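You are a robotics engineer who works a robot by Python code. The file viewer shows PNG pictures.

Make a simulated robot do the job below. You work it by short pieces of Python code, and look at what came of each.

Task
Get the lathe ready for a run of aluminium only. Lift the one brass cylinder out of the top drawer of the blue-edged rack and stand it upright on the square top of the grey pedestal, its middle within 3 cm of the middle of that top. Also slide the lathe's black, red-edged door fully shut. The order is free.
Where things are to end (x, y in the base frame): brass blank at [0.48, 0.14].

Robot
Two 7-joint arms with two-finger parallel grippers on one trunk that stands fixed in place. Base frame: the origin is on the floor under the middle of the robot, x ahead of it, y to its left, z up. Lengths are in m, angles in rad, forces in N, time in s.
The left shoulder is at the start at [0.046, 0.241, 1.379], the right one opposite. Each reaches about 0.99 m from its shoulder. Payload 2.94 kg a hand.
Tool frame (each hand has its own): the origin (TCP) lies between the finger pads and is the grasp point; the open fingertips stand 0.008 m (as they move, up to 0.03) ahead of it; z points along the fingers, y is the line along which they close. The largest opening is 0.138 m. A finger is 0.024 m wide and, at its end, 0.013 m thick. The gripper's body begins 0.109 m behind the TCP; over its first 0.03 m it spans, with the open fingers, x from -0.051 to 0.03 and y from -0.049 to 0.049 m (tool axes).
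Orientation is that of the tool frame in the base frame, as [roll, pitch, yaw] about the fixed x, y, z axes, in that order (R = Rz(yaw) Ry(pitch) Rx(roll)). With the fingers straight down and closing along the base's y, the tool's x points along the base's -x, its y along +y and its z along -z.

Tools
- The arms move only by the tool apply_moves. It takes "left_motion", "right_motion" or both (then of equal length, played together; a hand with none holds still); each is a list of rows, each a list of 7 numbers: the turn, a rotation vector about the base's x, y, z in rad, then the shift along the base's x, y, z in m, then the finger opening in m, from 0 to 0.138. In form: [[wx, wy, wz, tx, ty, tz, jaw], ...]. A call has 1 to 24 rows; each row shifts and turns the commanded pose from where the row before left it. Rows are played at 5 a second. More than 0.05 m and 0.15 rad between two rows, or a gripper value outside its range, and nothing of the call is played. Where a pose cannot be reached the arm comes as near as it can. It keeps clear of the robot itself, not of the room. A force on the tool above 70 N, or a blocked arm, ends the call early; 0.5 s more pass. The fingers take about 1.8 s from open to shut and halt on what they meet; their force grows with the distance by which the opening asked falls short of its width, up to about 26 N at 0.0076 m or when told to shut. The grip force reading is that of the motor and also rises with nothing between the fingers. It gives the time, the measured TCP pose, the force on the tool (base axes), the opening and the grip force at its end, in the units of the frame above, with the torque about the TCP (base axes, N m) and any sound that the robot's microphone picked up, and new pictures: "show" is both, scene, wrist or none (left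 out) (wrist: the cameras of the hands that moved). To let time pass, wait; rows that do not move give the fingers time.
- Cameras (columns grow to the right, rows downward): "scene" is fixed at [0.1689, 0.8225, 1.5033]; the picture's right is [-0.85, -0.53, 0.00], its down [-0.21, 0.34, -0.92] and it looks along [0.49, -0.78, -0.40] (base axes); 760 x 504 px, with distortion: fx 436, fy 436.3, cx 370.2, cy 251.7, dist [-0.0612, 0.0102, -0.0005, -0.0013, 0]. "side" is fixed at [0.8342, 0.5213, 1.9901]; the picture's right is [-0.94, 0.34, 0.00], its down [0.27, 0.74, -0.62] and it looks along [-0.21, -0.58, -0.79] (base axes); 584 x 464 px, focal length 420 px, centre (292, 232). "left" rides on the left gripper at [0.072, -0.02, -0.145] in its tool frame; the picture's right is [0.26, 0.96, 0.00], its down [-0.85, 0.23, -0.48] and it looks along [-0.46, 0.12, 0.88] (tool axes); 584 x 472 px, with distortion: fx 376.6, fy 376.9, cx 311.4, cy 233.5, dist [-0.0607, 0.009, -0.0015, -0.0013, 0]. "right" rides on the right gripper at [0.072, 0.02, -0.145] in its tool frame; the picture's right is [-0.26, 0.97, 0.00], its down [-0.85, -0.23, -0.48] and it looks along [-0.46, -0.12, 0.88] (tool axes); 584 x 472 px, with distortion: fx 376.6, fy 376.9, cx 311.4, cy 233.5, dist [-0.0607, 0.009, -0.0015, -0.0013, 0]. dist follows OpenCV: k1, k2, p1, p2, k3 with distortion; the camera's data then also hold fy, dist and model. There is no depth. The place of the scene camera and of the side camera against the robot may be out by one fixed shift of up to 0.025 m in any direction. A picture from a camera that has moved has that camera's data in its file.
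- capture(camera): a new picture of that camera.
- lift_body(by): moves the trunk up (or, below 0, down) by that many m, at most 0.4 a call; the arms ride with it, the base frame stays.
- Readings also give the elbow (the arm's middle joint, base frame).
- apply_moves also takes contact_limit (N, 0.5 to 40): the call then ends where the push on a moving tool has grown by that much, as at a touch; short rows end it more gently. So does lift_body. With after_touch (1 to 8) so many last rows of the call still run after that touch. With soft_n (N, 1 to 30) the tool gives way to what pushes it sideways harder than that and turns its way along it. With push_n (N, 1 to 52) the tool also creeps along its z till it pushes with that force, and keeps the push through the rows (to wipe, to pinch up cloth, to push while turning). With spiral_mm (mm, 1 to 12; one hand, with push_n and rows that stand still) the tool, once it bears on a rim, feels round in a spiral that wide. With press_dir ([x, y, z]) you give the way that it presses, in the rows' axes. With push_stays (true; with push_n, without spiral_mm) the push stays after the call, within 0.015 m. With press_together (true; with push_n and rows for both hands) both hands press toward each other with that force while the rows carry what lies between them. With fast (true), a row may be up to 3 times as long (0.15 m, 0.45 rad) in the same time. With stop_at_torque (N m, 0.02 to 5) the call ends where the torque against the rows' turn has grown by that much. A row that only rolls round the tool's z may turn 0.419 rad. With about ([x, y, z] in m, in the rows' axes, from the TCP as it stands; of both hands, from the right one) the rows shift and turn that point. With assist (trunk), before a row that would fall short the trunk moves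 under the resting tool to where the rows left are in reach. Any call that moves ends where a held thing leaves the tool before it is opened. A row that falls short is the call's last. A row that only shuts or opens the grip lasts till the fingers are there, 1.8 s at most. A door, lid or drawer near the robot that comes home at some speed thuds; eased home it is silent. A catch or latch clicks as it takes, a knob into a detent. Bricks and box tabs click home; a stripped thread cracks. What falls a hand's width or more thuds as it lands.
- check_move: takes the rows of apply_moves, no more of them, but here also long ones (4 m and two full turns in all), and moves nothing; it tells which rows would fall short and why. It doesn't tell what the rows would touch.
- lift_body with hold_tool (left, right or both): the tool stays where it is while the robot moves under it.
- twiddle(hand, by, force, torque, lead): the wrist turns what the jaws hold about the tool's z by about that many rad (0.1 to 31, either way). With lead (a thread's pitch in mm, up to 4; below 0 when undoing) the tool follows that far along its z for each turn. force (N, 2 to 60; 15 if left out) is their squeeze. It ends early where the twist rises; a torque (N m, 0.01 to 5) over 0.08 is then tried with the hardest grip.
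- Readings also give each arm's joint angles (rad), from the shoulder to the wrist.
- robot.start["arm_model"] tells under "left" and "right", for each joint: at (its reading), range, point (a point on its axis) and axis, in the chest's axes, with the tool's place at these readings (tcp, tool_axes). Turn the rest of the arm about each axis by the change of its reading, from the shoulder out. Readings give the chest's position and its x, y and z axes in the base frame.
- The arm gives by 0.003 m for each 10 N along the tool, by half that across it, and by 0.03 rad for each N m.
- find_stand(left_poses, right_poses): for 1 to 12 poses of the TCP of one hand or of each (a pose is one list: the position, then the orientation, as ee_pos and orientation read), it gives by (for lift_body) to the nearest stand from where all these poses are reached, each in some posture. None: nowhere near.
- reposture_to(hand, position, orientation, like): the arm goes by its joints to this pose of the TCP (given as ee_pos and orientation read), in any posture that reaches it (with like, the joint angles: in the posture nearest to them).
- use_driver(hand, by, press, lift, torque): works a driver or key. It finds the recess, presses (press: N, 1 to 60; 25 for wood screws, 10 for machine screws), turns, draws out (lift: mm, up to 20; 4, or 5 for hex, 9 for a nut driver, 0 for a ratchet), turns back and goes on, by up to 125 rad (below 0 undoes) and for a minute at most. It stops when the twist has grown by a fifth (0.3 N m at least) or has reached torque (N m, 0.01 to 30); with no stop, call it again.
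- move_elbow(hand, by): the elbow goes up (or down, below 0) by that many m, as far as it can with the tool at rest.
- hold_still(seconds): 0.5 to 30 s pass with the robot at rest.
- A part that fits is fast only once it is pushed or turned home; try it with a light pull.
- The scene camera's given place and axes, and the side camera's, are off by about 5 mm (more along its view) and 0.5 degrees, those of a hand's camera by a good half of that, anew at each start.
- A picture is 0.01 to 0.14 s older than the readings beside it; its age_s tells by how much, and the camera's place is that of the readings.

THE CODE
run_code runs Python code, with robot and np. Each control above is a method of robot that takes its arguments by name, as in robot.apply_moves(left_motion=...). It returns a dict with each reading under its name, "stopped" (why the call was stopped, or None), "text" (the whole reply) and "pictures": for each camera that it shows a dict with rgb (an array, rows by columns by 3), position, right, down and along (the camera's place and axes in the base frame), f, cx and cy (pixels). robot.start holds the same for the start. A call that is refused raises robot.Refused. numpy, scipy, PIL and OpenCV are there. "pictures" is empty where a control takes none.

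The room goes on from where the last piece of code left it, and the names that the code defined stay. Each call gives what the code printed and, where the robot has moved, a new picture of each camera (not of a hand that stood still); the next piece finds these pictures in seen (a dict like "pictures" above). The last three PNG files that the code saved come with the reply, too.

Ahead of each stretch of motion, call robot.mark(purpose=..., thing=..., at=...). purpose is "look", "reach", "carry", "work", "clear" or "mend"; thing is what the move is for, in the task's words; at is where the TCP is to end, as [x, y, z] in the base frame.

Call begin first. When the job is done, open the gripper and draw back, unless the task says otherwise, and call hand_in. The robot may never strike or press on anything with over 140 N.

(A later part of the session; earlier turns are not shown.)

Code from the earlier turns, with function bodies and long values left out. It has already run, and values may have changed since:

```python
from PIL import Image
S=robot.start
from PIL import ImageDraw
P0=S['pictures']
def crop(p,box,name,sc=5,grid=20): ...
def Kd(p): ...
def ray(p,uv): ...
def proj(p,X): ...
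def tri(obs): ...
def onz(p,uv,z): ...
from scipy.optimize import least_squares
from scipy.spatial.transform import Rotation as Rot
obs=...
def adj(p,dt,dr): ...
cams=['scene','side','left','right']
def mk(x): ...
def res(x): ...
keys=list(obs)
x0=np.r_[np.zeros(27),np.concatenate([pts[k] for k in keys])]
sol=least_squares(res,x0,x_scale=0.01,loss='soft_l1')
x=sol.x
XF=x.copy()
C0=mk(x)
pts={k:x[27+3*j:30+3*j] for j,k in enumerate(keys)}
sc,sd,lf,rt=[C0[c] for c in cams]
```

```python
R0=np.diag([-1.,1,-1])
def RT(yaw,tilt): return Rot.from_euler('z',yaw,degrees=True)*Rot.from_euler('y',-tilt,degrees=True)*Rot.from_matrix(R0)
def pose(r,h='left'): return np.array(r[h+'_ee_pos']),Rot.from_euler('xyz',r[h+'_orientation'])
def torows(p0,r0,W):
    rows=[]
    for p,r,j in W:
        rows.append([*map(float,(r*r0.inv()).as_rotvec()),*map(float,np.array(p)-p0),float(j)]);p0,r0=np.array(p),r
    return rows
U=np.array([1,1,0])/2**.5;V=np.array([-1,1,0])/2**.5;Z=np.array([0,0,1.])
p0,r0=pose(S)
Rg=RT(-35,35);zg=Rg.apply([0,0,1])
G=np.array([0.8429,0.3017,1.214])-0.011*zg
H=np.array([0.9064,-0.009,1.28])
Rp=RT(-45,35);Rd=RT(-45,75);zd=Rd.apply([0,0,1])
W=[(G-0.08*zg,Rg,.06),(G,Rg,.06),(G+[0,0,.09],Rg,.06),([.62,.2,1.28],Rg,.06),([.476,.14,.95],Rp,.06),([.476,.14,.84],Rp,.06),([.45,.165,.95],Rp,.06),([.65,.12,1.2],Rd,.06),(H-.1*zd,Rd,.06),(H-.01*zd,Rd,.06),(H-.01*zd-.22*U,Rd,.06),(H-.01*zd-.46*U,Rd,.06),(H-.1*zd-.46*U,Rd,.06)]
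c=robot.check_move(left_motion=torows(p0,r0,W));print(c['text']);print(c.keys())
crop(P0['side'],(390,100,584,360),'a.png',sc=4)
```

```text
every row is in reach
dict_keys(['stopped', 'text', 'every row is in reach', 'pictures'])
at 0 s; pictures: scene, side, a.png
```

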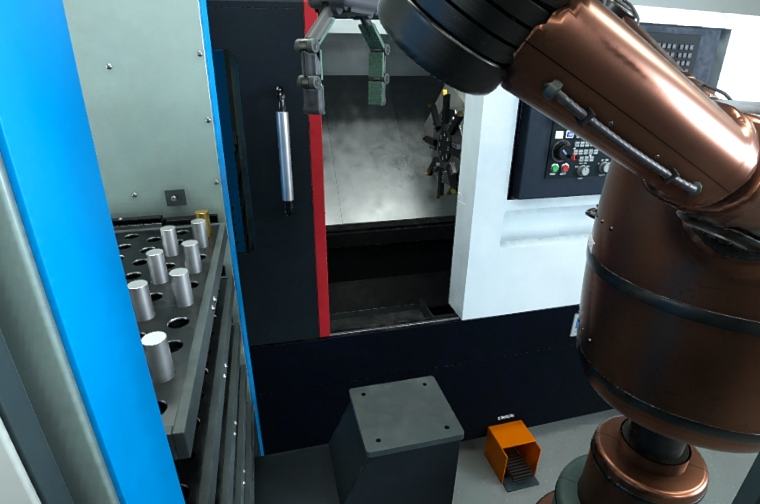

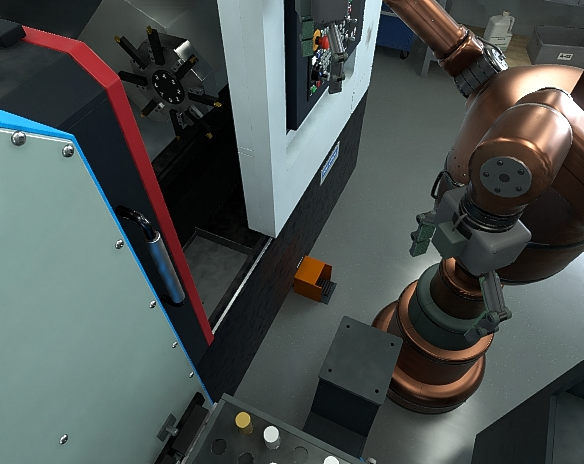

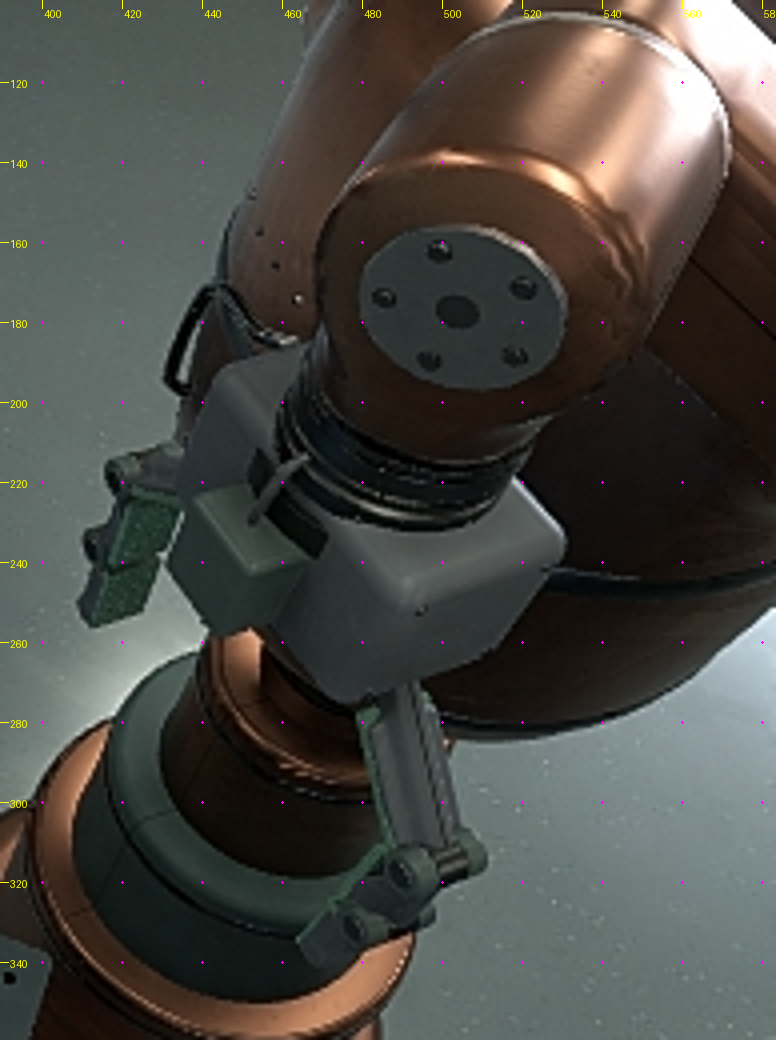

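```python
from math import comb
def bez(ctrl,n,ra,rb,ja,jb,rwin=(0,1),jwin=(0,1)):
    ctrl=np.array(ctrl,float);m=len(ctrl)-1
    t=np.linspace(0,1,600)
    B=sum(comb(m,i)*((1-t)**(m-i)*t**i)[:,None]*ctrl[i] for i in range(m+1))
    L=np.r_[0,np.cumsum(np.linalg.norm(np.diff(B,axis=0),axis=1))];L/=L[-1]
    k=(np.arange(n)+.5)/n;w=np.sin(np.pi/2*np.clip(np.minimum(k,1-k)/0.3,0,1));s=np.cumsum(w)/w.sum()
    dv=(rb*ra.inv()).as_rotvec();W=[]
    for a in s:
        p=np.array([np.interp(a,L,B[:,i]) for i in range(3)])
        fr=np.clip((a-rwin[0])/(rwin[1]-rwin[0]),0,1);fj=np.clip((a-jwin[0])/(jwin[1]-jwin[0]),0,1)
        W.append((p,Rot.from_rotvec(dv*fr)*ra,ja+(jb-ja)*fj))
    return W
def lim(rows):
    a=np.array(rows);return np.linalg.norm(a[:,:3],axis=1).max().round(3),np.linalg.norm(a[:,3:6],axis=1).max().round(3)
PG=G-0.07*zg
W=bez([p0,p0+[.12,.03,-.01],PG-0.09*zg,PG],14,r0,Rg,.138,.05,jwin=(0,.9))
rows=torows(p0,r0,W);print(lim(rows));c=robot.check_move(left_motion=rows);print(c['text'])
if 'every row is in reach' in c['text']:
    robot.mark(purpose='reach',thing='brass cylinder',at=G.tolist())
    r=robot.apply_moves(left_motion=rows);print(r['text'])
```

```text
(np.float64(0.078), np.float64(0.032))
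every row is in reach
time_s: 3.3
left_ee_pos: [0.801, 0.3296, 1.2793]
left_orientation: [-3.141, 0.607, 2.531]
left_contact_force: [0.0, 0.5, 0.3]
left_torque: [-0.03, -0.01, 0.04]
left_width: 0.0497
left_grasp_force: 0.0
left_joint angles: [1.508, 1.086, -1.171, 1.211, 1.77, -1.148, -0.166]
left_elbow: [0.332, 0.4797, 1.433]
right_ee_pos: [0.4989, -0.2229, 1.503]
right_orientation: [-3.14, -0.001, 3.141]
right_contact_force: [0.3, -0.5, -0.6]
right_torque: [0.01, 0.01, 0.03]
right_width: 0.138
right_grasp_force: 0.1
right_joint angles: [2.133, 1.133, -1.454, 1.244, -1.063, 2.011, -2.489]
right_elbow: [0.278, -0.4392, 1.5993]
left joints allow a turn about the tool's z of: [2.793, -3.142]
trunk travel left (down, up): [-0.523, 0.211]
chest position: [0.0065, 0.0008, 1.3514]
chest axes: [[0.9999, 0.0, -0.0148], [0.0, 1.0, 0.0], [0.0148, 0.0, 0.9999]]
at 3 s; pictures: scene, left, side
```

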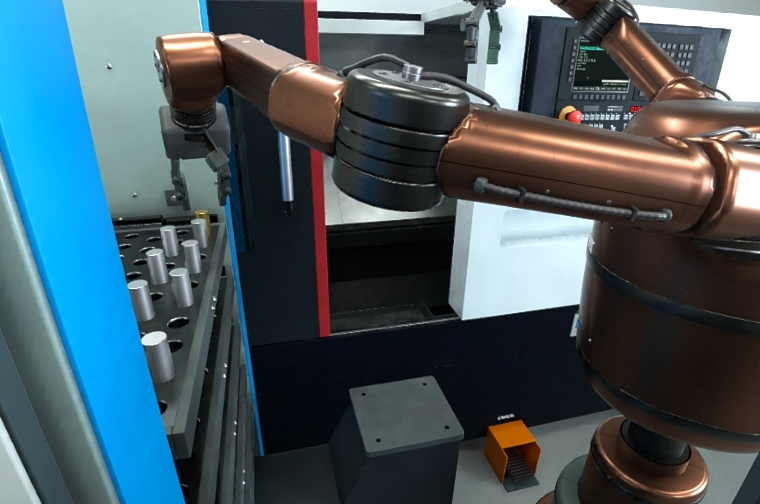

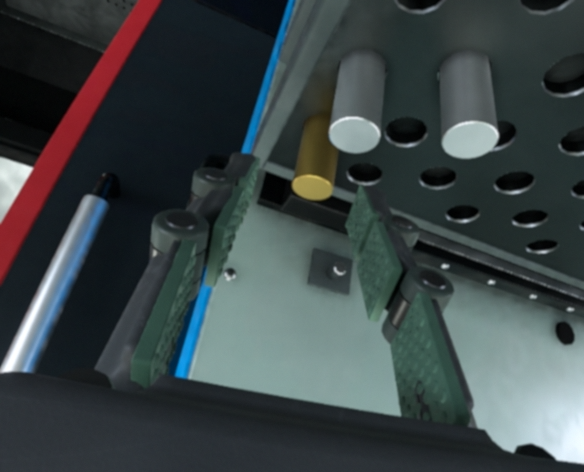

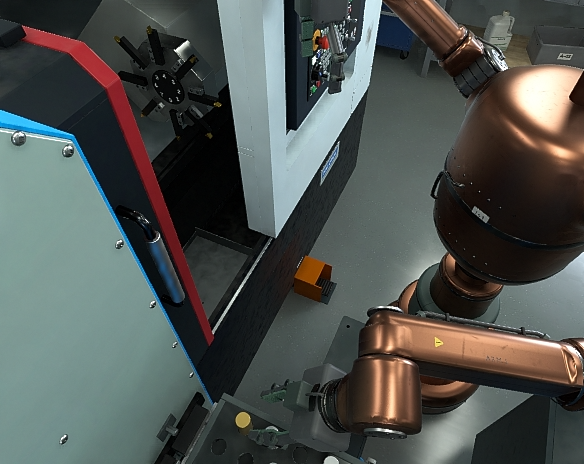

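```python
P1=dict(seen);r1=r
def adjL(p,rd):
    Rn=pose(rd)[1]*r0.inv()
    return adj(p,Rn.apply(XF[15:18]),Rn.apply(XF[18:21]))
def adjF(p,c):
    q=dict(C0[c]);q['rgb']=p['rgb'];return q
l1=adjL(P1['left'],r1)
for k in('brass','al1','al2'):print(k,proj(l1,pts[k]),proj(P1['left'],pts[k]))
print(proj(l1,[0.9073,-0.0095,1.1652]),proj(l1,[0.9055,0.2088,1.2608]))
crop(P1['left'],(190,40,510,300),'a.png',sc=4)
crop(P1['scene'],(150,130,250,250),'b.png',sc=8,grid=10)
crop(P1['side'],(220,360,340,464),'c.png',sc=8,grid=10)
```

```text
brass [305.70527222 189.34103104] [305.98732167 192.72586493]
al1 [345.93862388 138.43035331] [345.99469562 142.53914231]
al2 [460.46802581 143.4758901 ] [460.06377179 147.57654476]
[ 95.31225237 201.85338056] [224.93640842 276.66934703]
at 3 s; pictures: a.png, b.png, c.png
```

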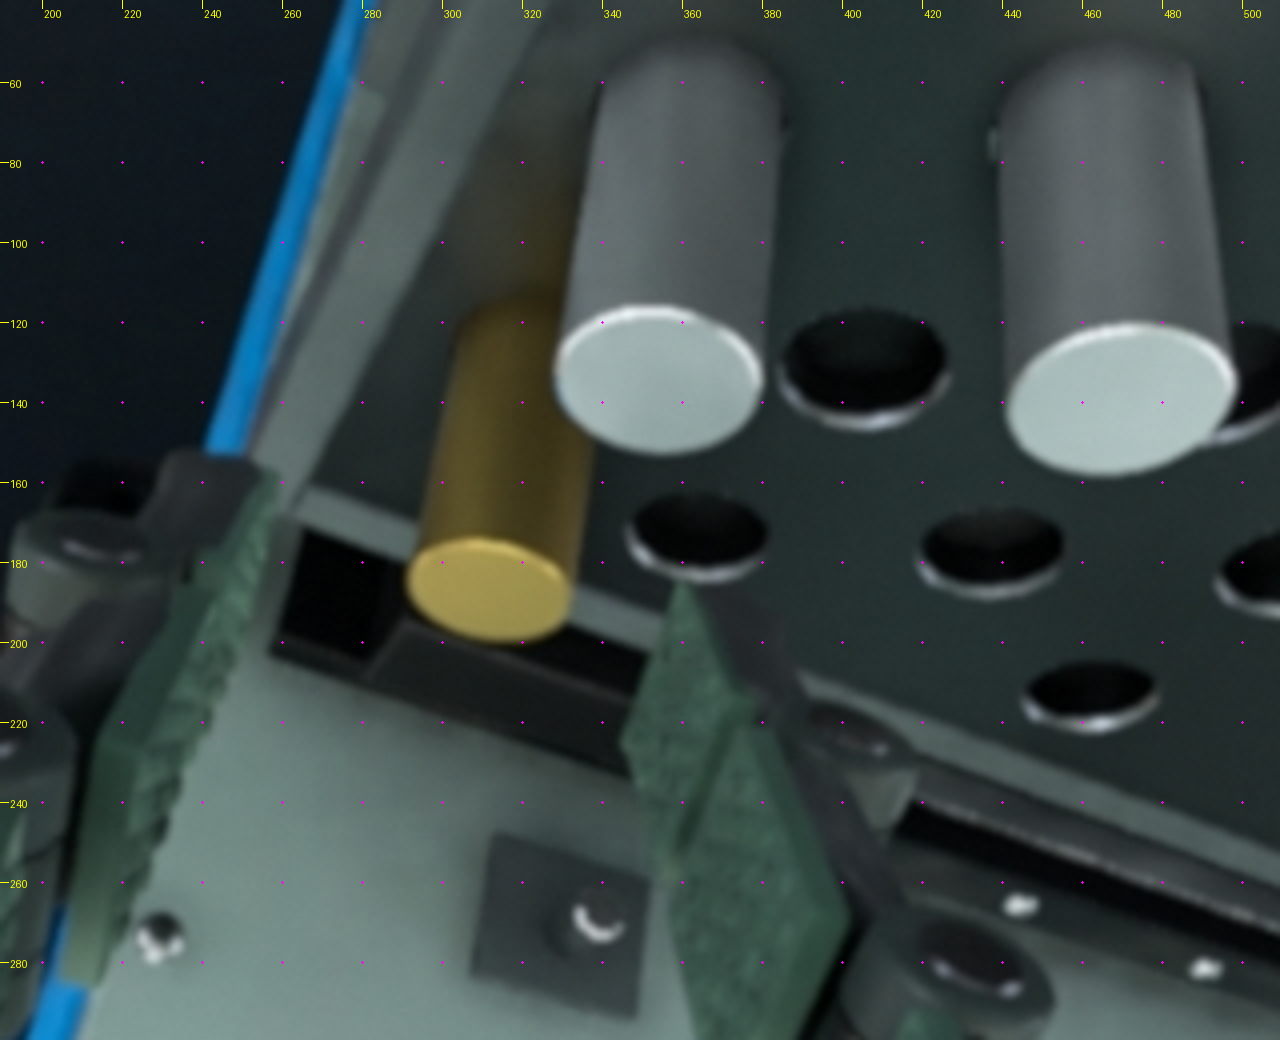

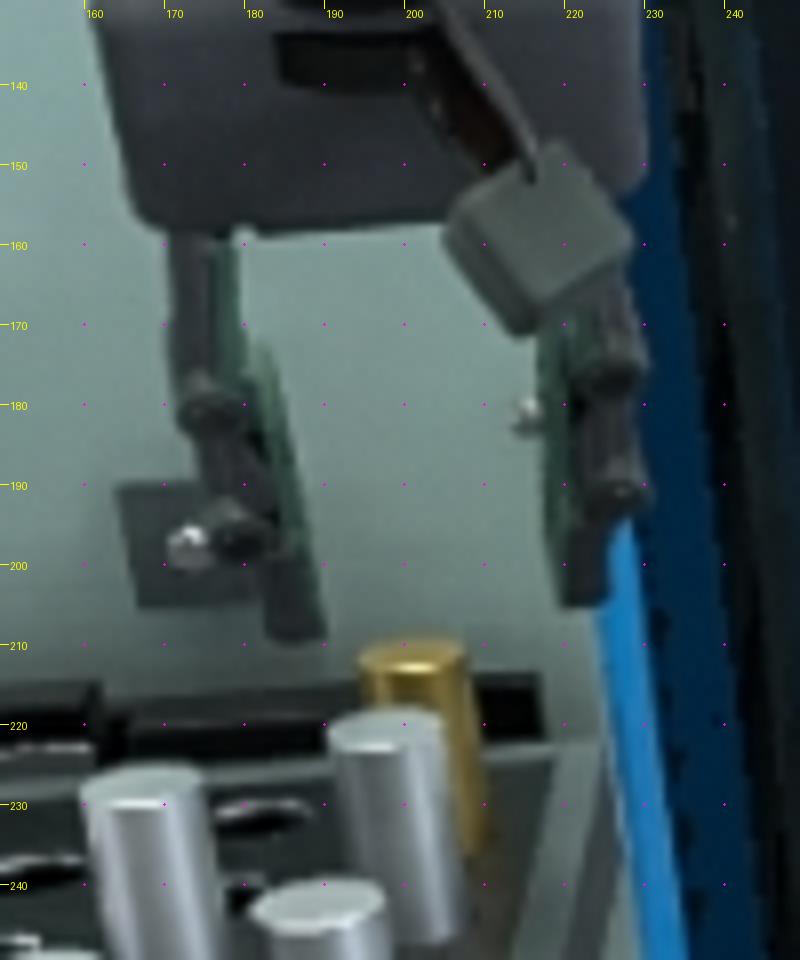

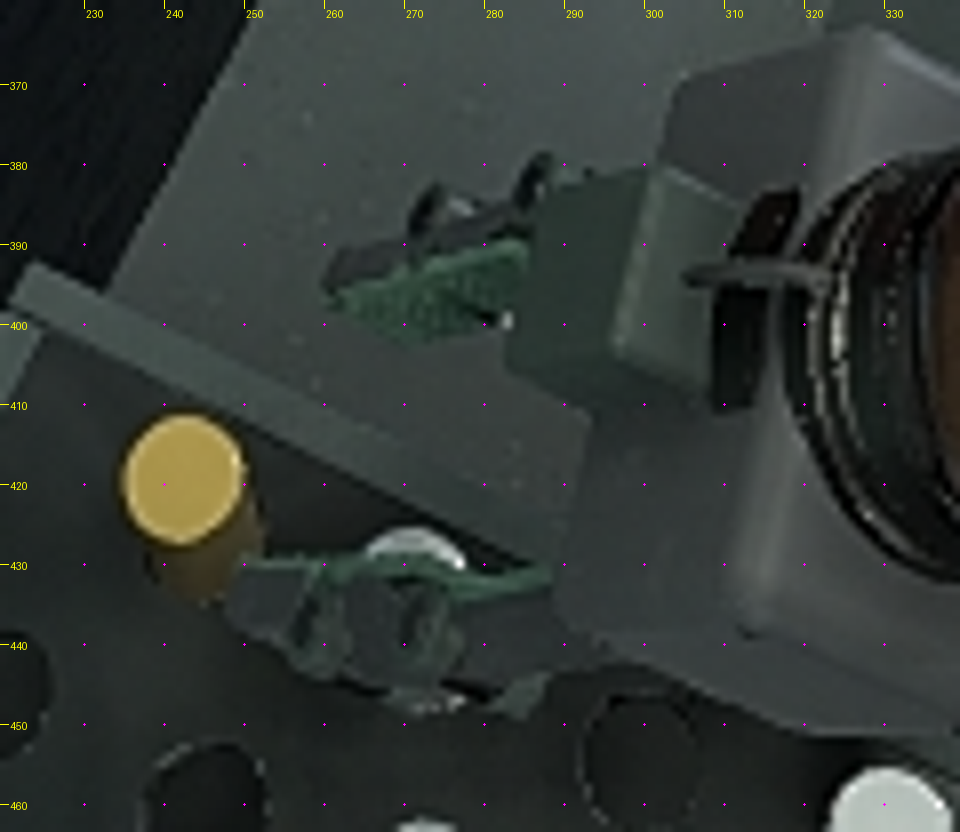

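```python
obs['brass']['l1']=(311.8,187);obs['al1']['l1']=(354.2,134.6);obs['al2']['l1']=(469.6,139.6)
obs['scr1']={'scene':(215.8,181.4),'side':(190.8,374),'l1':(229.6,273.6)};pts['scr1']=np.array([0.9055,0.2088,1.2608])
obs['hbot']={'scene':(287.5,199.3),'right':(498.5,315)};pts['hbot']=np.array([0.9073,-0.0095,1.1652])
obs['h21']={'scene':(182,231.5),'side':(218.5,446),'l1':(364,173.8)};pts['h21']=np.array([0.8943,0.3162,1.1845])
keys=list(obs)
p1,R1=pose(r1)
fobs=[((1,1),{'l1':(359.5,184.5),'scene':(190,209.2)}),((-1,1),{'l1':(344,225),'side':(249.5,428.8)}),((1,-1),{'l1':(259,157.5),'scene':(219,205),'side':(269,402.5)}),((-1,-1),{'side':(260.5,398)})]
def mk2(x):
    C=mk(x);Rn=R1*r0.inv();C['l1']=adj(P1['left'],Rn.apply(x[15:18]),Rn.apply(x[18:21]));return C
def res2(x):
    C=mk2(x);r=list(x[:3]/0.012)
    for i in range(4):
        r+=list(x[3+6*i:6+6*i]/(0.004 if i<2 else 0.0025))+list(x[6+6*i:9+6*i]/(0.006 if i<2 else 0.004))
    for j,k in enumerate(keys):
        X=x[30+3*j:33+3*j]
        for c,u in obs[k].items(): r+=list((proj(C[c],X)-u)/0.4)
    for (a,b),o in fobs:
        X=p1+R1.apply(x[27:30]*[a,b,1])
        for c,u in o.items(): r+=list((proj(C[c],X)-u)/1.2)
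    return np.array(r)
x0=np.r_[XF[:27],.011,.025,.028,np.concatenate([pts[k] for k in keys])]
sol=least_squares(res2,x0,x_scale=0.01,loss='soft_l1');x=sol.x;XF=x.copy()
print(x[:3],x[3:27].reshape(4,6).round(4),x[27:30],sol.cost,(res2(x)[-16:]*1.2).round(1))
C0=mk2(x);pts={k:x[30+3*j:33+3*j] for j,k in enumerate(keys)}
for k in keys: print(k,pts[k].round(4),[(proj(C0[c],pts[k])-u).round(1).tolist() for c,u in obs[k].items()])
PC=np.mean([pts[k] for k in 'ABCD'],0);print(PC)
print('in tool',R1.inv().apply(pts['brass']-[0,0,.017]-p1), 'cmd-meas',PG-p1)
```

```text
[-0.00951191 -0.00947116 -0.01137317] [[-0.0044 -0.0046 -0.0023  0.0024  0.0061 -0.0022]
 [ 0.0025  0.0026  0.0011 -0.0025 -0.0059  0.0025]
 [ 0.0009  0.002  -0.001   0.0044 -0.0035  0.0064]
 [-0.0009  0.      0.0002  0.0003  0.0026 -0.0003]] [0.01167709 0.02523151 0.03153664] 13.15103244420667 [-0.3 -0.1  0.6 -0.2  0.7 -0.2  0.4  0.1  0.2  0.3  0.4  0.6  1.9  0.3
 -1.  -0.6]
A [0.5845 0.1419 0.7816] [[0.0, 0.0], [-0.0, -0.1], [0.1, 0.1], [-0.0, -0.0]]
B [0.4782 0.0354 0.7819] [[-0.1, 0.0], [0.0, -0.0], [0.0, -0.1], [0.0, 0.1]]
C [0.3786 0.1341 0.7816] [[0.0, -0.0], [-0.0, 0.0]]
D [0.4848 0.2411 0.7818] [[0.0, 0.0], [0.0, -0.0], [-0.0, 0.1], [-0.0, -0.1]]
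brass [0.8462 0.3069 1.2268] [[-0.2, -0.2], [-0.0, 0.2], [-0.1, -0.3], [0.0, -0.2]]
al1 [0.808 0.345 1.227] [[0.0, 0.1], [-0.1, 0.0], [0.1, 0.1], [-0.0, 0.0]]
al2 [0.8225 0.3975 1.227 ] [[-0.1, 0.0], [0.2, -0.2], [-0.0, 0.1]]
al3 [0.7323 0.4201 1.227 ] [[0.1, -0.2], [-0.1, -0.1], [0.0, 0.4]]
al4 [0.7465 0.4729 1.2272] [[0.0, 0.0], [0.0, 0.0]]
wcorner [ 0.5573 -0.4411  0.6785] [[-0.3, 0.0], [0.0, -0.1], [-0.1, -0.1]]
drcorner [0.8675 0.2363 1.1798] [[0.8, 0.1], [-0.1, -0.0], [0.2, 0.2]]
htop [ 0.9095 -0.0051  1.3821] [[0.1, -0.1], [-0.0, 0.1]]
redlow [ 0.9004 -0.0951  0.6866] [[0.2, 0.1], [-0.2, -0.0], [0.1, 0.0]]
redlow2 [ 0.8788 -0.1185  0.6853] [[0.1, -0.1], [0.0, 0.2], [-0.0, -0.0]]
scr1 [0.9093 0.2137 1.2565] [[-0.1, 0.1], [-0.0, 0.2], [-0.1, 0.0]]
hbot [ 0.9126 -0.0073  1.1601] [[0.0, 0.0], [0.0, 0.0]]
h21 [0.8979 0.3216 1.1799] [[-0.3, 0.1], [0.0, -0.4], [0.0, -0.0]]
[0.48152325 0.13814897 0.78171263]
in tool [-0.00143916  0.00735464  0.08557469] cmd-meas [ 0.00384245 -0.00125182  0.00105132]
at 3 s; pictures: none, as the robot has not moved
```

```python
B=pts['brass'].copy()
G=B-[0,0,.017]-0.017*zg
W=bez([p1,G-0.04*zg,G],7,R1,R1,.05,.05)
rows=torows(p1,R1,W);print(lim(rows),G);c=robot.check_move(left_motion=rows);print(c['text'])
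if 'every row is in reach' in c['text']:
    robot.mark(purpose='reach',thing='brass cylinder',at=G.tolist())
    r=robot.apply_moves(left_motion=rows);print(r['text'])
    p2,R2=pose(r);print(R2.inv().apply(B-[0,0,.017]-p2))
```

```text
(np.float64(0.0), np.float64(0.012)) [0.83816318 0.31251114 1.22375504]
every row is in reach
time_s: 5.2
left_ee_pos: [0.8416, 0.3108, 1.2257]
left_orientation: [-3.141, 0.605, 2.531]
left_contact_force: [0.4, 0.3, -0.8]
left_torque: [0.03, 0.02, 0.01]
left_width: 0.0497
left_grasp_force: 0.0
left_joint angles: [1.468, 0.932, -1.169, 1.021, 1.735, -1.101, -0.243]
left_elbow: [0.3674, 0.4385, 1.4026]
right_ee_pos: [0.4988, -0.2229, 1.503]
right_orientation: [-3.14, -0.001, 3.141]
right_contact_force: [0.2, -0.3, 0.6]
right_torque: [0.01, -0.03, 0.02]
right_width: 0.138
right_grasp_force: 0.0
right_joint angles: [2.133, 1.133, -1.454, 1.244, -1.063, 2.011, -2.489]
right_elbow: [0.278, -0.4392, 1.5993]
left joints allow a turn about the tool's z of: [2.618, -3.316]
trunk travel left (down, up): [-0.523, 0.211]
chest position: [0.0064, 0.0008, 1.3514]
chest axes: [[0.9999, 0.0, -0.0147], [0.0, 1.0, 0.0], [0.0147, 0.0, 0.9999]]
[ 0.00412947 -0.00056148  0.01644024]
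at 5 s; pictures: scene, left, side
```

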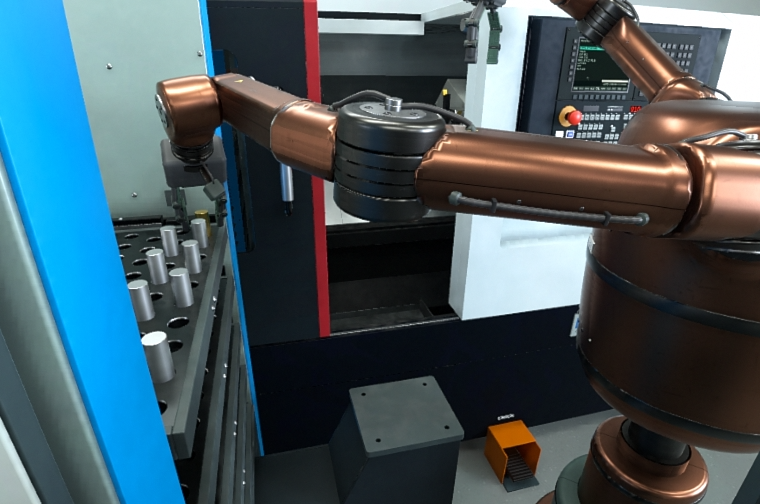

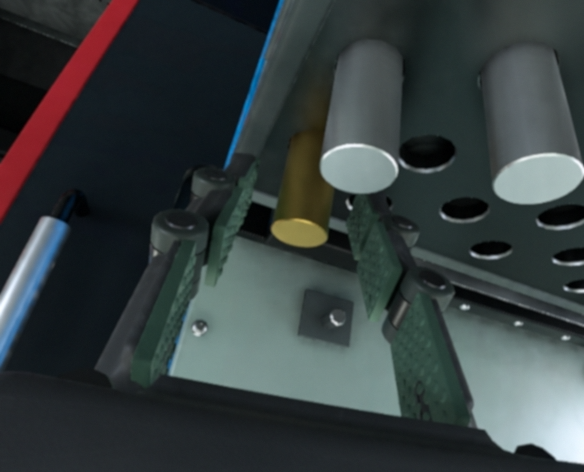

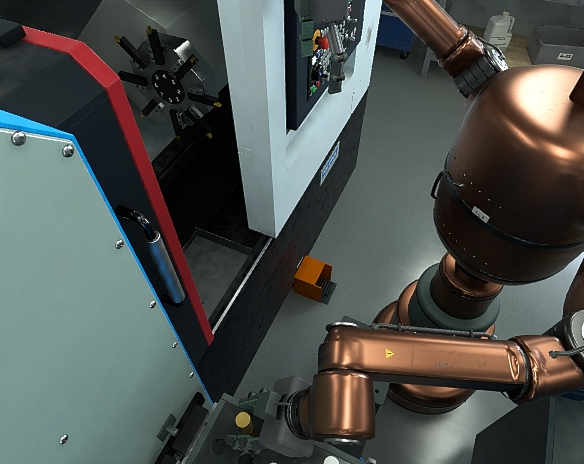

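```python
P2=dict(seen);r2=r
robot.mark(purpose='reach',thing='brass cylinder',at=p2.tolist())
r=robot.apply_moves(left_motion=[[0,0,0,0,0,0,0.0]]);print(r['text'])
```

```text
time_s: 6.5
left_ee_pos: [0.8414, 0.3109, 1.2254]
left_orientation: [3.141, 0.605, 2.531]
left_contact_force: [0.3, 0.7, 0.1]
left_mean force: [0.52, 0.06, 0.01]
left_torque: [0.03, -0.02, -0.02]
left_width: 0.0249
left_grasp_force: 26.2
left_joint angles: [1.466, 0.935, -1.169, 1.026, 1.733, -1.1, -0.239]
left_elbow: [0.3654, 0.4382, 1.4012]
right_ee_pos: [0.499, -0.2227, 1.5029]
right_orientation: [-3.14, -0.001, 3.141]
right_contact_force: [-0.4, -0.6, 0.1]
right_mean force: [-0.07, -0.15, 0.17]
right_torque: [0.06, -0.01, -0.02]
right_width: 0.138
right_grasp_force: 0.1
right_joint angles: [2.133, 1.133, -1.454, 1.244, -1.063, 2.011, -2.489]
right_elbow: [0.278, -0.4392, 1.5993]
left joints allow a turn about the tool's z of: [2.618, -3.316]
trunk travel left (down, up): [-0.523, 0.211]
chest position: [0.0065, 0.0009, 1.3514]
chest axes: [[0.9999, 0.0, -0.0148], [0.0, 1.0, -0.0001], [0.0148, 0.0001, 0.9999]]
at 7 s; pictures: scene, left, side
```

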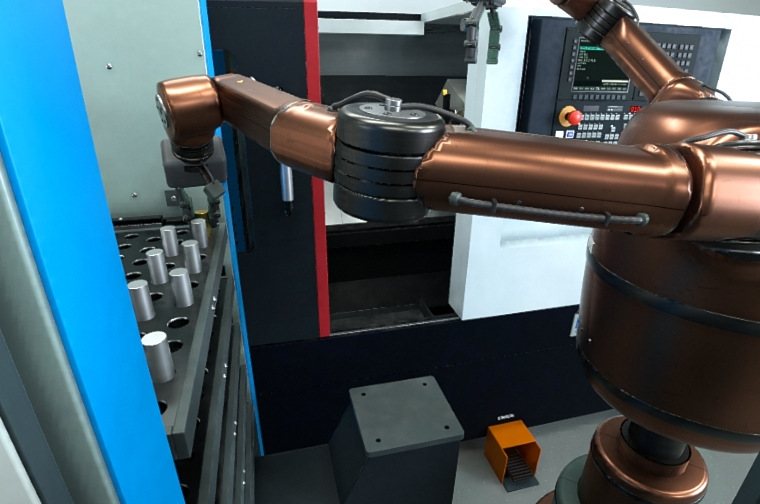

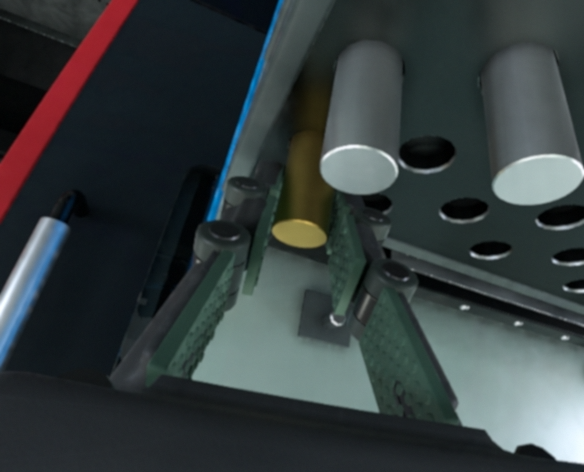

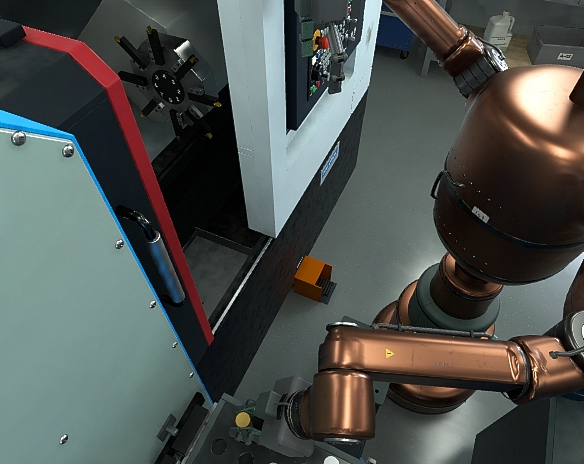

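```python
P3=dict(seen);r3=r;p3,R3=pose(r)
rows=[[0,0,0,0,0,d,0.] for d in(.003,.007,.01,.012,.014,.014,.01,.005)]
c=robot.check_move(left_motion=rows);print(c['text'])
if 'every row is in reach' in c['text']:
    robot.mark(purpose='carry',thing='brass cylinder',at=(p3+[0,0,.075]).tolist())
    r=robot.apply_moves(left_motion=rows);print(r['text'])
```

```text
every row is in reach
time_s: 8.6
left_ee_pos: [0.8402, 0.3107, 1.3007]
left_orientation: [-3.138, 0.606, 2.529]
left_contact_force: [0.0, -0.1, -2.0]
left_torque: [-0.03, 0.01, -0.02]
left_width: 0.0249
left_grasp_force: 26.2
left_joint angles: [1.588, 0.925, -1.162, 0.935, 1.772, -1.22, -0.264]
left_elbow: [0.3686, 0.4249, 1.439]
right_ee_pos: [0.4991, -0.2227, 1.5028]
right_orientation: [-3.14, -0.001, 3.141]
right_contact_force: [-0.2, 0.2, 0.6]
right_torque: [0.0, 0.0, 0.0]
right_width: 0.138
right_grasp_force: 0.0
right_joint angles: [2.138, 1.129, -1.454, 1.236, -1.063, 2.018, -2.492]
right_elbow: [0.2796, -0.4364, 1.5959]
left joints allow a turn about the tool's z of: [2.618, -3.316]
trunk travel left (down, up): [-0.523, 0.211]
chest position: [0.0068, 0.0003, 1.3485]
chest axes: [[0.9999, 0.0, -0.0154], [0.0, 1.0, -0.0001], [0.0154, 0.0001, 0.9999]]
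at 9 s; pictures: scene, left, side
```

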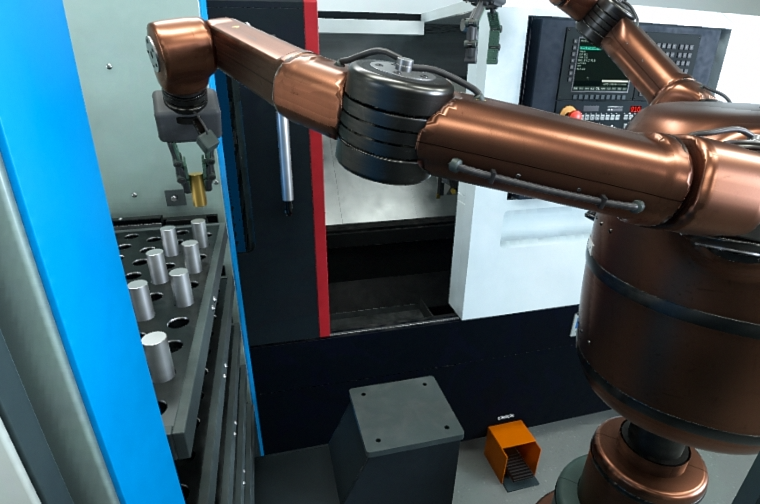

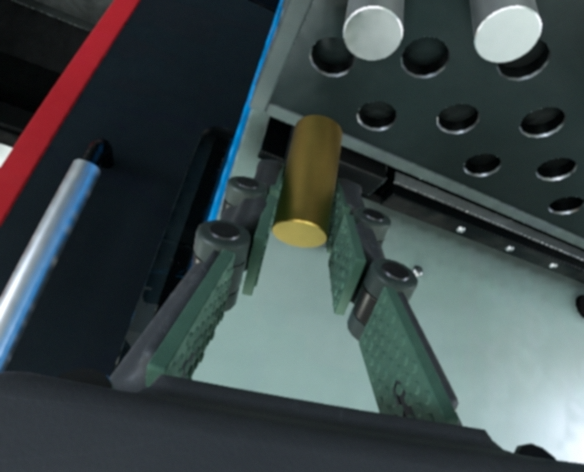

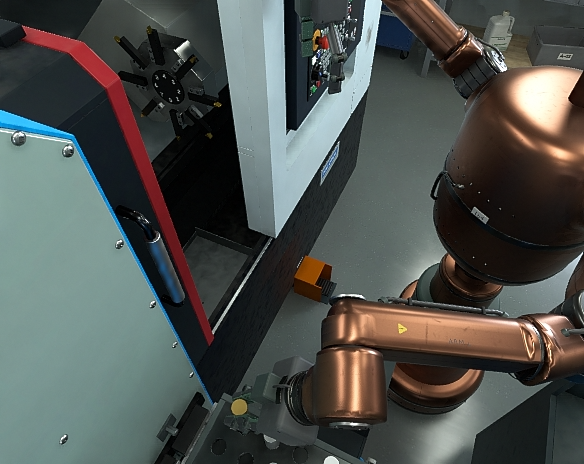

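```python
P4=dict(seen);r4=r;p4,R4=pose(r)
top_t=R3.inv().apply(B-p3);ax_t=R3.inv().apply(Z)
def overlay(p,circles,box,name,sc=6):
    im=Image.fromarray(p['rgb']).crop(box);im=im.resize((im.width*sc,im.height*sc),Image.BICUBIC);d=ImageDraw.Draw(im)
    a=np.linspace(0,2*np.pi,40)
    for c,rad,col in circles:
        uv=proj(p,c+rad*np.c_[np.cos(a),np.sin(a),0*a])
        d.line([tuple((q-box[:2]+.5)*sc) for q in uv],fill=col)
    im.save(name)
T=p4+R4.apply(top_t)
cs=[(T,.0125,'red'),(T-.05*Z,.0125,'cyan'),(T-.055*Z,.0125,'lime'),(T-.06*Z,.0125,'magenta')]
overlay(adjL(P4['left'],r4),cs,(250,90,380,260),'a.png')
overlay(adjF(P4['scene'],'scene'),cs,(170,160,230,230),'b.png',12)
```

```text
at 9 s; pictures: a.png, b.png
```

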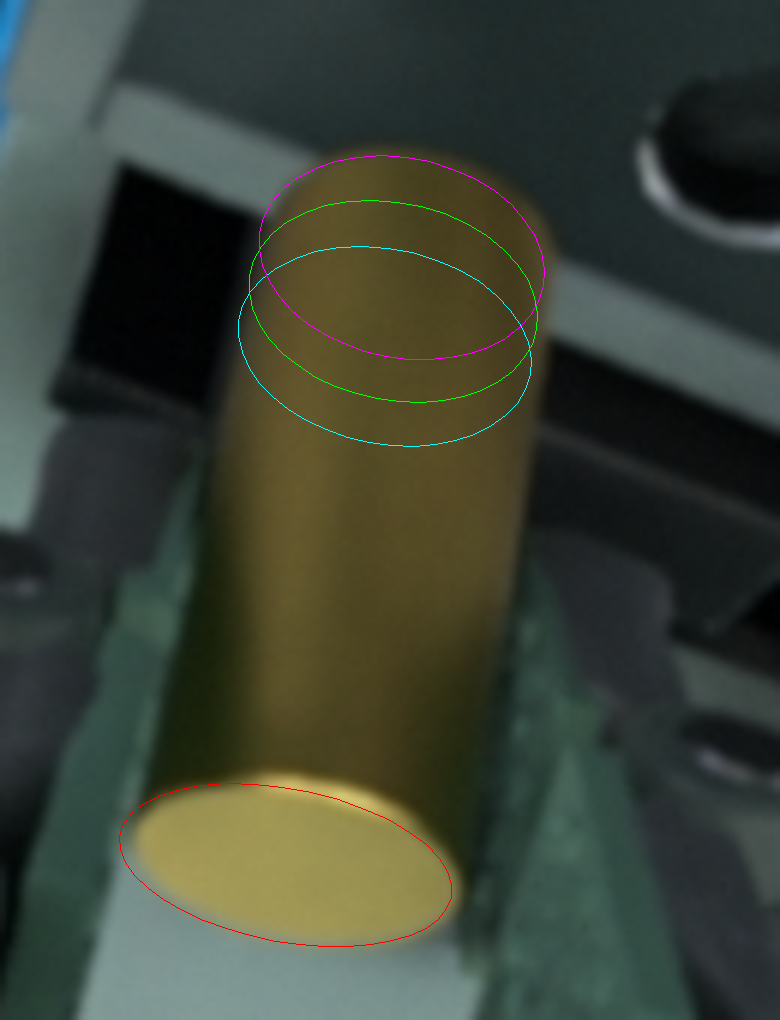

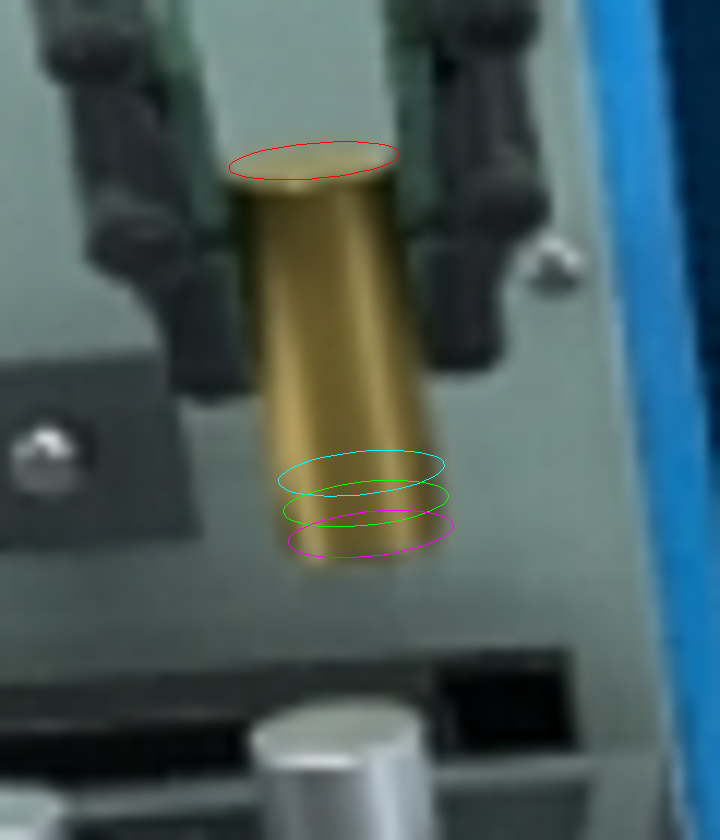

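```python
bot_t=top_t-0.0605*ax_t
PL=np.array([0.481,0.138,PC[2]])-R3.apply(bot_t)
E=PL+[0,0,.028]
W=bez([p4,p4-0.27*U+[0,0,.02],E+[0,0,.3],E],22,R4,R4,0,0)
rows=torows(p4,R4,W);print(lim(rows),PL)
print([(round(w[0]@U,3),round(w[0][2],3)) for w in W[:10]])
c=robot.check_move(left_motion=rows+[[0,0,0,0,0,-.04,0]]);print(c['text'])
if 'every row is in reach' in c['text']:
    robot.mark(purpose='carry',thing='brass cylinder',at=PL.tolist())
    r=robot.apply_moves(left_motion=rows);print(r['text'])
```

```text
(np.float64(0.0), np.float64(0.04)) [0.47624943 0.14198169 0.84078317]
[(np.float64(0.809), np.float64(1.301)), (np.float64(0.795), np.float64(1.302)), (np.float64(0.773), np.float64(1.302)), (np.float64(0.743), np.float64(1.302)), (np.float64(0.708), np.float64(1.299)), (np.float64(0.671), np.float64(1.292)), (np.float64(0.634), np.float64(1.281)), (np.float64(0.599), np.float64(1.266)), (np.float64(0.567), np.float64(1.245)), (np.float64(0.538), np.float64(1.22))]
every row is in reach
time_s: 13.5
left_ee_pos: [0.4761, 0.1427, 0.8671]
left_orientation: [-3.139, 0.606, 2.531]
left_contact_force: [0.2, -0.4, -2.8]
left_torque: [0.03, 0.0, -0.01]
left_width: 0.0249
left_grasp_force: 26.3
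left_joint angles: [0.696, 1.04, -1.517, 2.126, 0.171, -0.806, 1.145]
left_elbow: [0.2271, 0.5319, 1.2022]
right_ee_pos: [0.4984, -0.2232, 1.5028]
right_orientation: [-3.14, -0.001, 3.141]
right_contact_force: [0.0, 0.2, 0.4]
right_torque: [-0.01, -0.03, -0.01]
right_width: 0.138
right_grasp_force: 0.0
right_joint angles: [2.133, 1.134, -1.454, 1.246, -1.063, 2.011, -2.489]
right_elbow: [0.2793, -0.4398, 1.5965]
left joints allow a turn about the tool's z of: [5.411, -3.316]
trunk travel left (down, up): [-0.523, 0.211]
chest position: [0.0061, -0.0004, 1.3522]
chest axes: [[0.9999, 0.0, -0.0147], [0.0, 1.0, 0.0], [0.0147, 0.0, 0.9999]]
at 13 s; pictures: scene, left, side
```

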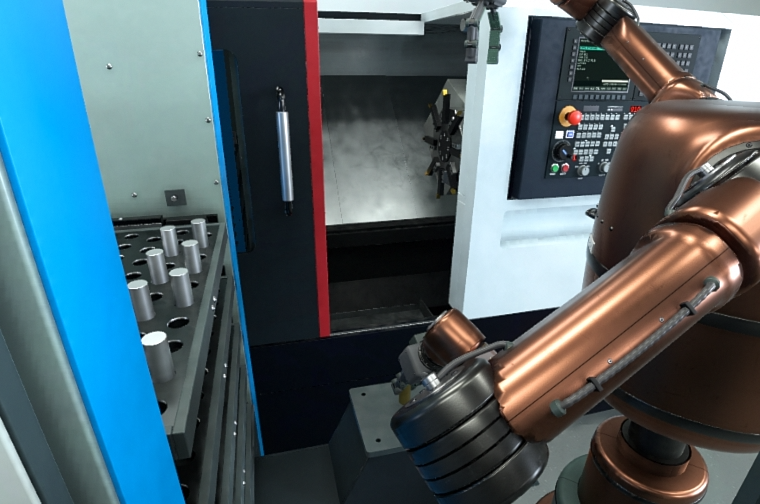

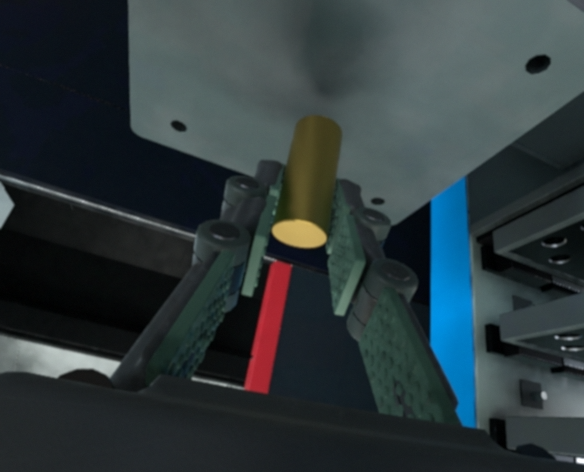

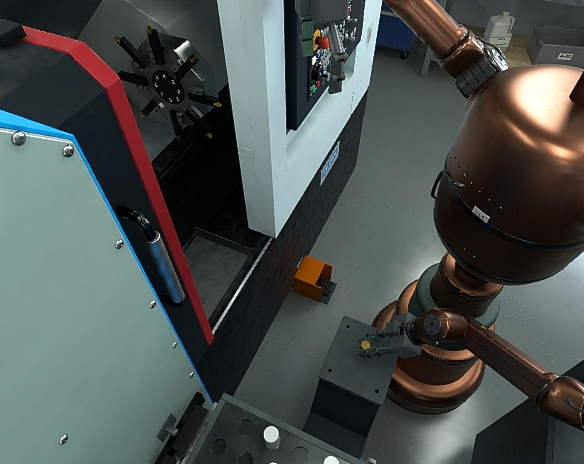

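```python
P5=dict(seen);r5=r;p5,R5=pose(r)
l5=adjL(P5['left'],r5)
for k,u in(('A',(377.5,201)),('B',(178.7,126)),('D',(537.7,63.7))):
    print(k,proj(l5,pts[k]).round(1),tri([(l5,np.array(u))]*4+[(C0[c],np.array(w)) for c,w in obs[k].items()])[0])
print(p5+R5.apply(bot_t),R5.apply(ax_t))
```

```text
A [374. 197.] [0.5847 0.1436 0.7844]
B [176.  122.1] [0.4792 0.0365 0.7836]
D [530.5  59.1] [0.485  0.2426 0.7847]
[0.4808029  0.13854913 0.80803729] [6.8477683e-04 2.7185106e-03 9.9999607e-01]
at 13 s; pictures: none, as the robot has not moved
```

```python
rows=[[0,0,0,0,0,-d,0.] for d in[.005,.005,.005,.003,.002]+[.0012]*10]
robot.mark(purpose='carry',thing='brass cylinder',at=(p5-[0,0,.024]).tolist())
r=robot.apply_moves(left_motion=rows,contact_limit=3);print(r['text'])
```

```text
time_s: 16.7
left_ee_pos: [0.4757, 0.1434, 0.8426]
left_orientation: [-3.14, 0.605, 2.532]
left_contact_force: [-0.2, 0.0, -1.8]
left_torque: [0.02, 0.03, -0.02]
left_width: 0.0249
left_grasp_force: 26.1
left_joint angles: [0.656, 1.004, -1.511, 2.059, 0.138, -0.773, 1.14]
left_elbow: [0.2243, 0.526, 1.1874]
right_ee_pos: [0.4992, -0.2225, 1.5029]
right_orientation: [-3.14, -0.001, 3.141]
right_contact_force: [0.2, 0.7, 0.2]
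right_torque: [0.03, -0.02, -0.04]
right_width: 0.138
right_grasp_force: 0.0
right_joint angles: [2.133, 1.134, -1.454, 1.246, -1.063, 2.011, -2.489]
right_elbow: [0.2793, -0.4398, 1.5965]
left joints allow a turn about the tool's z of: [5.411, -3.316]
trunk travel left (down, up): [-0.523, 0.211]
chest position: [0.006, -0.0004, 1.3522]
chest axes: [[0.9999, 0.0, -0.0146], [0.0, 1.0, 0.0], [0.0146, 0.0, 0.9999]]
stopped in row 14 (left hand): the force on the tool changed by as much as was asked; the commanded pose now lies on the row's line, as far along as the tool got
at 17 s; pictures: scene, left, side
```

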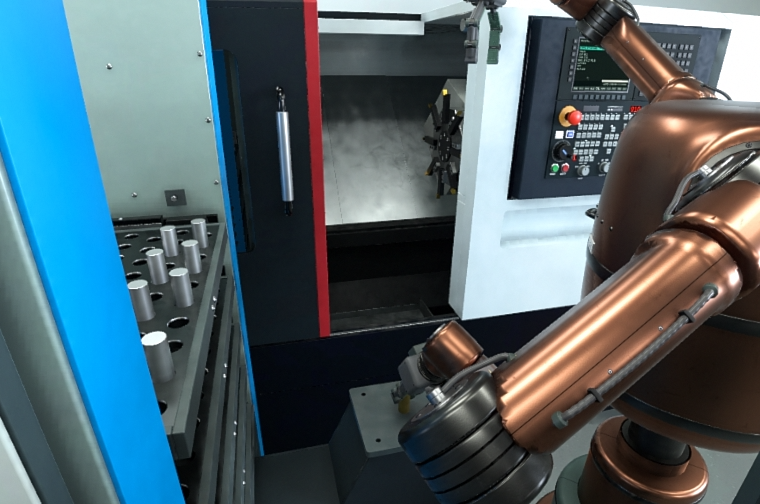

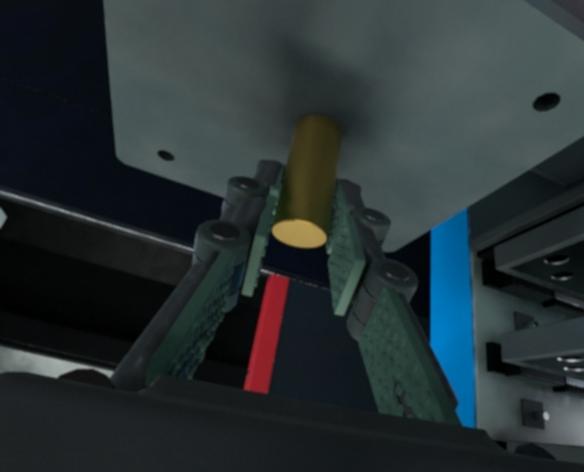

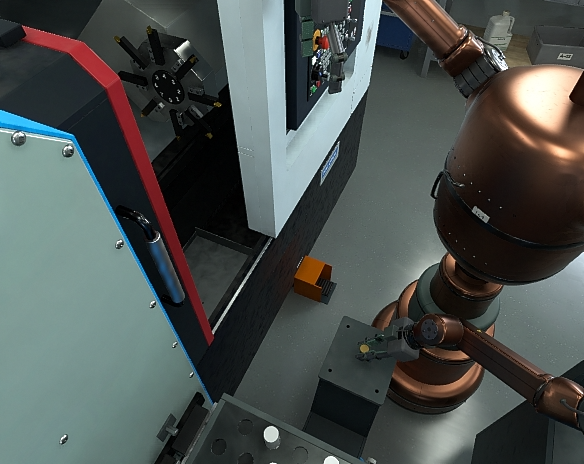

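```python
r6=r;p6,R6=pose(r)
robot.mark(purpose='clear',thing='brass cylinder',at=p6.tolist())
r=robot.apply_moves(left_motion=[[0,0,0,0,0,0,0.06]]);print(r['text'])
Ht,Hb=pts['htop'],pts['hbot']
cs=[(Hb+(Ht-Hb)*t,.0135,'red') for t in(0,.3,.6,1)]
overlay(adjL(P1['left'],r1),cs,(0,160,140,380),'a.png',4)
overlay(adjL(P4['left'],r4),cs,(0,130,140,380),'b.png',4)
```

```text
time_s: 17.6
left_ee_pos: [0.4761, 0.1422, 0.8425]
left_orientation: [3.141, 0.604, 2.532]
left_contact_force: [-0.4, 0.2, -0.2]
left_mean force: [-0.13, 0.01, -0.59]
left_torque: [0.0, -0.01, -0.03]
left_width: 0.0604
left_grasp_force: 0.0
left_joint angles: [0.656, 1.004, -1.511, 2.059, 0.138, -0.775, 1.14]
left_elbow: [0.2238, 0.5295, 1.1878]
right_ee_pos: [0.4991, -0.2225, 1.503]
right_orientation: [-3.14, -0.001, 3.141]
right_contact_force: [0.4, 0.5, 0.4]
right_mean force: [-0.02, 0.04, 0.17]
right_torque: [0.03, -0.03, 0.0]
right_width: 0.138
right_grasp_force: 0.0
right_joint angles: [2.133, 1.134, -1.454, 1.246, -1.063, 2.011, -2.489]
right_elbow: [0.2793, -0.4398, 1.5965]
left joints allow a turn about the tool's z of: [5.411, -3.316]
trunk travel left (down, up): [-0.523, 0.211]
chest position: [0.0059, -0.0005, 1.3522]
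chest axes: [[0.9999, 0.0, -0.0145], [0.0, 1.0, 0.0], [0.0145, 0.0, 0.9999]]
at 18 s; pictures: scene, left, side, a.png, b.png
```

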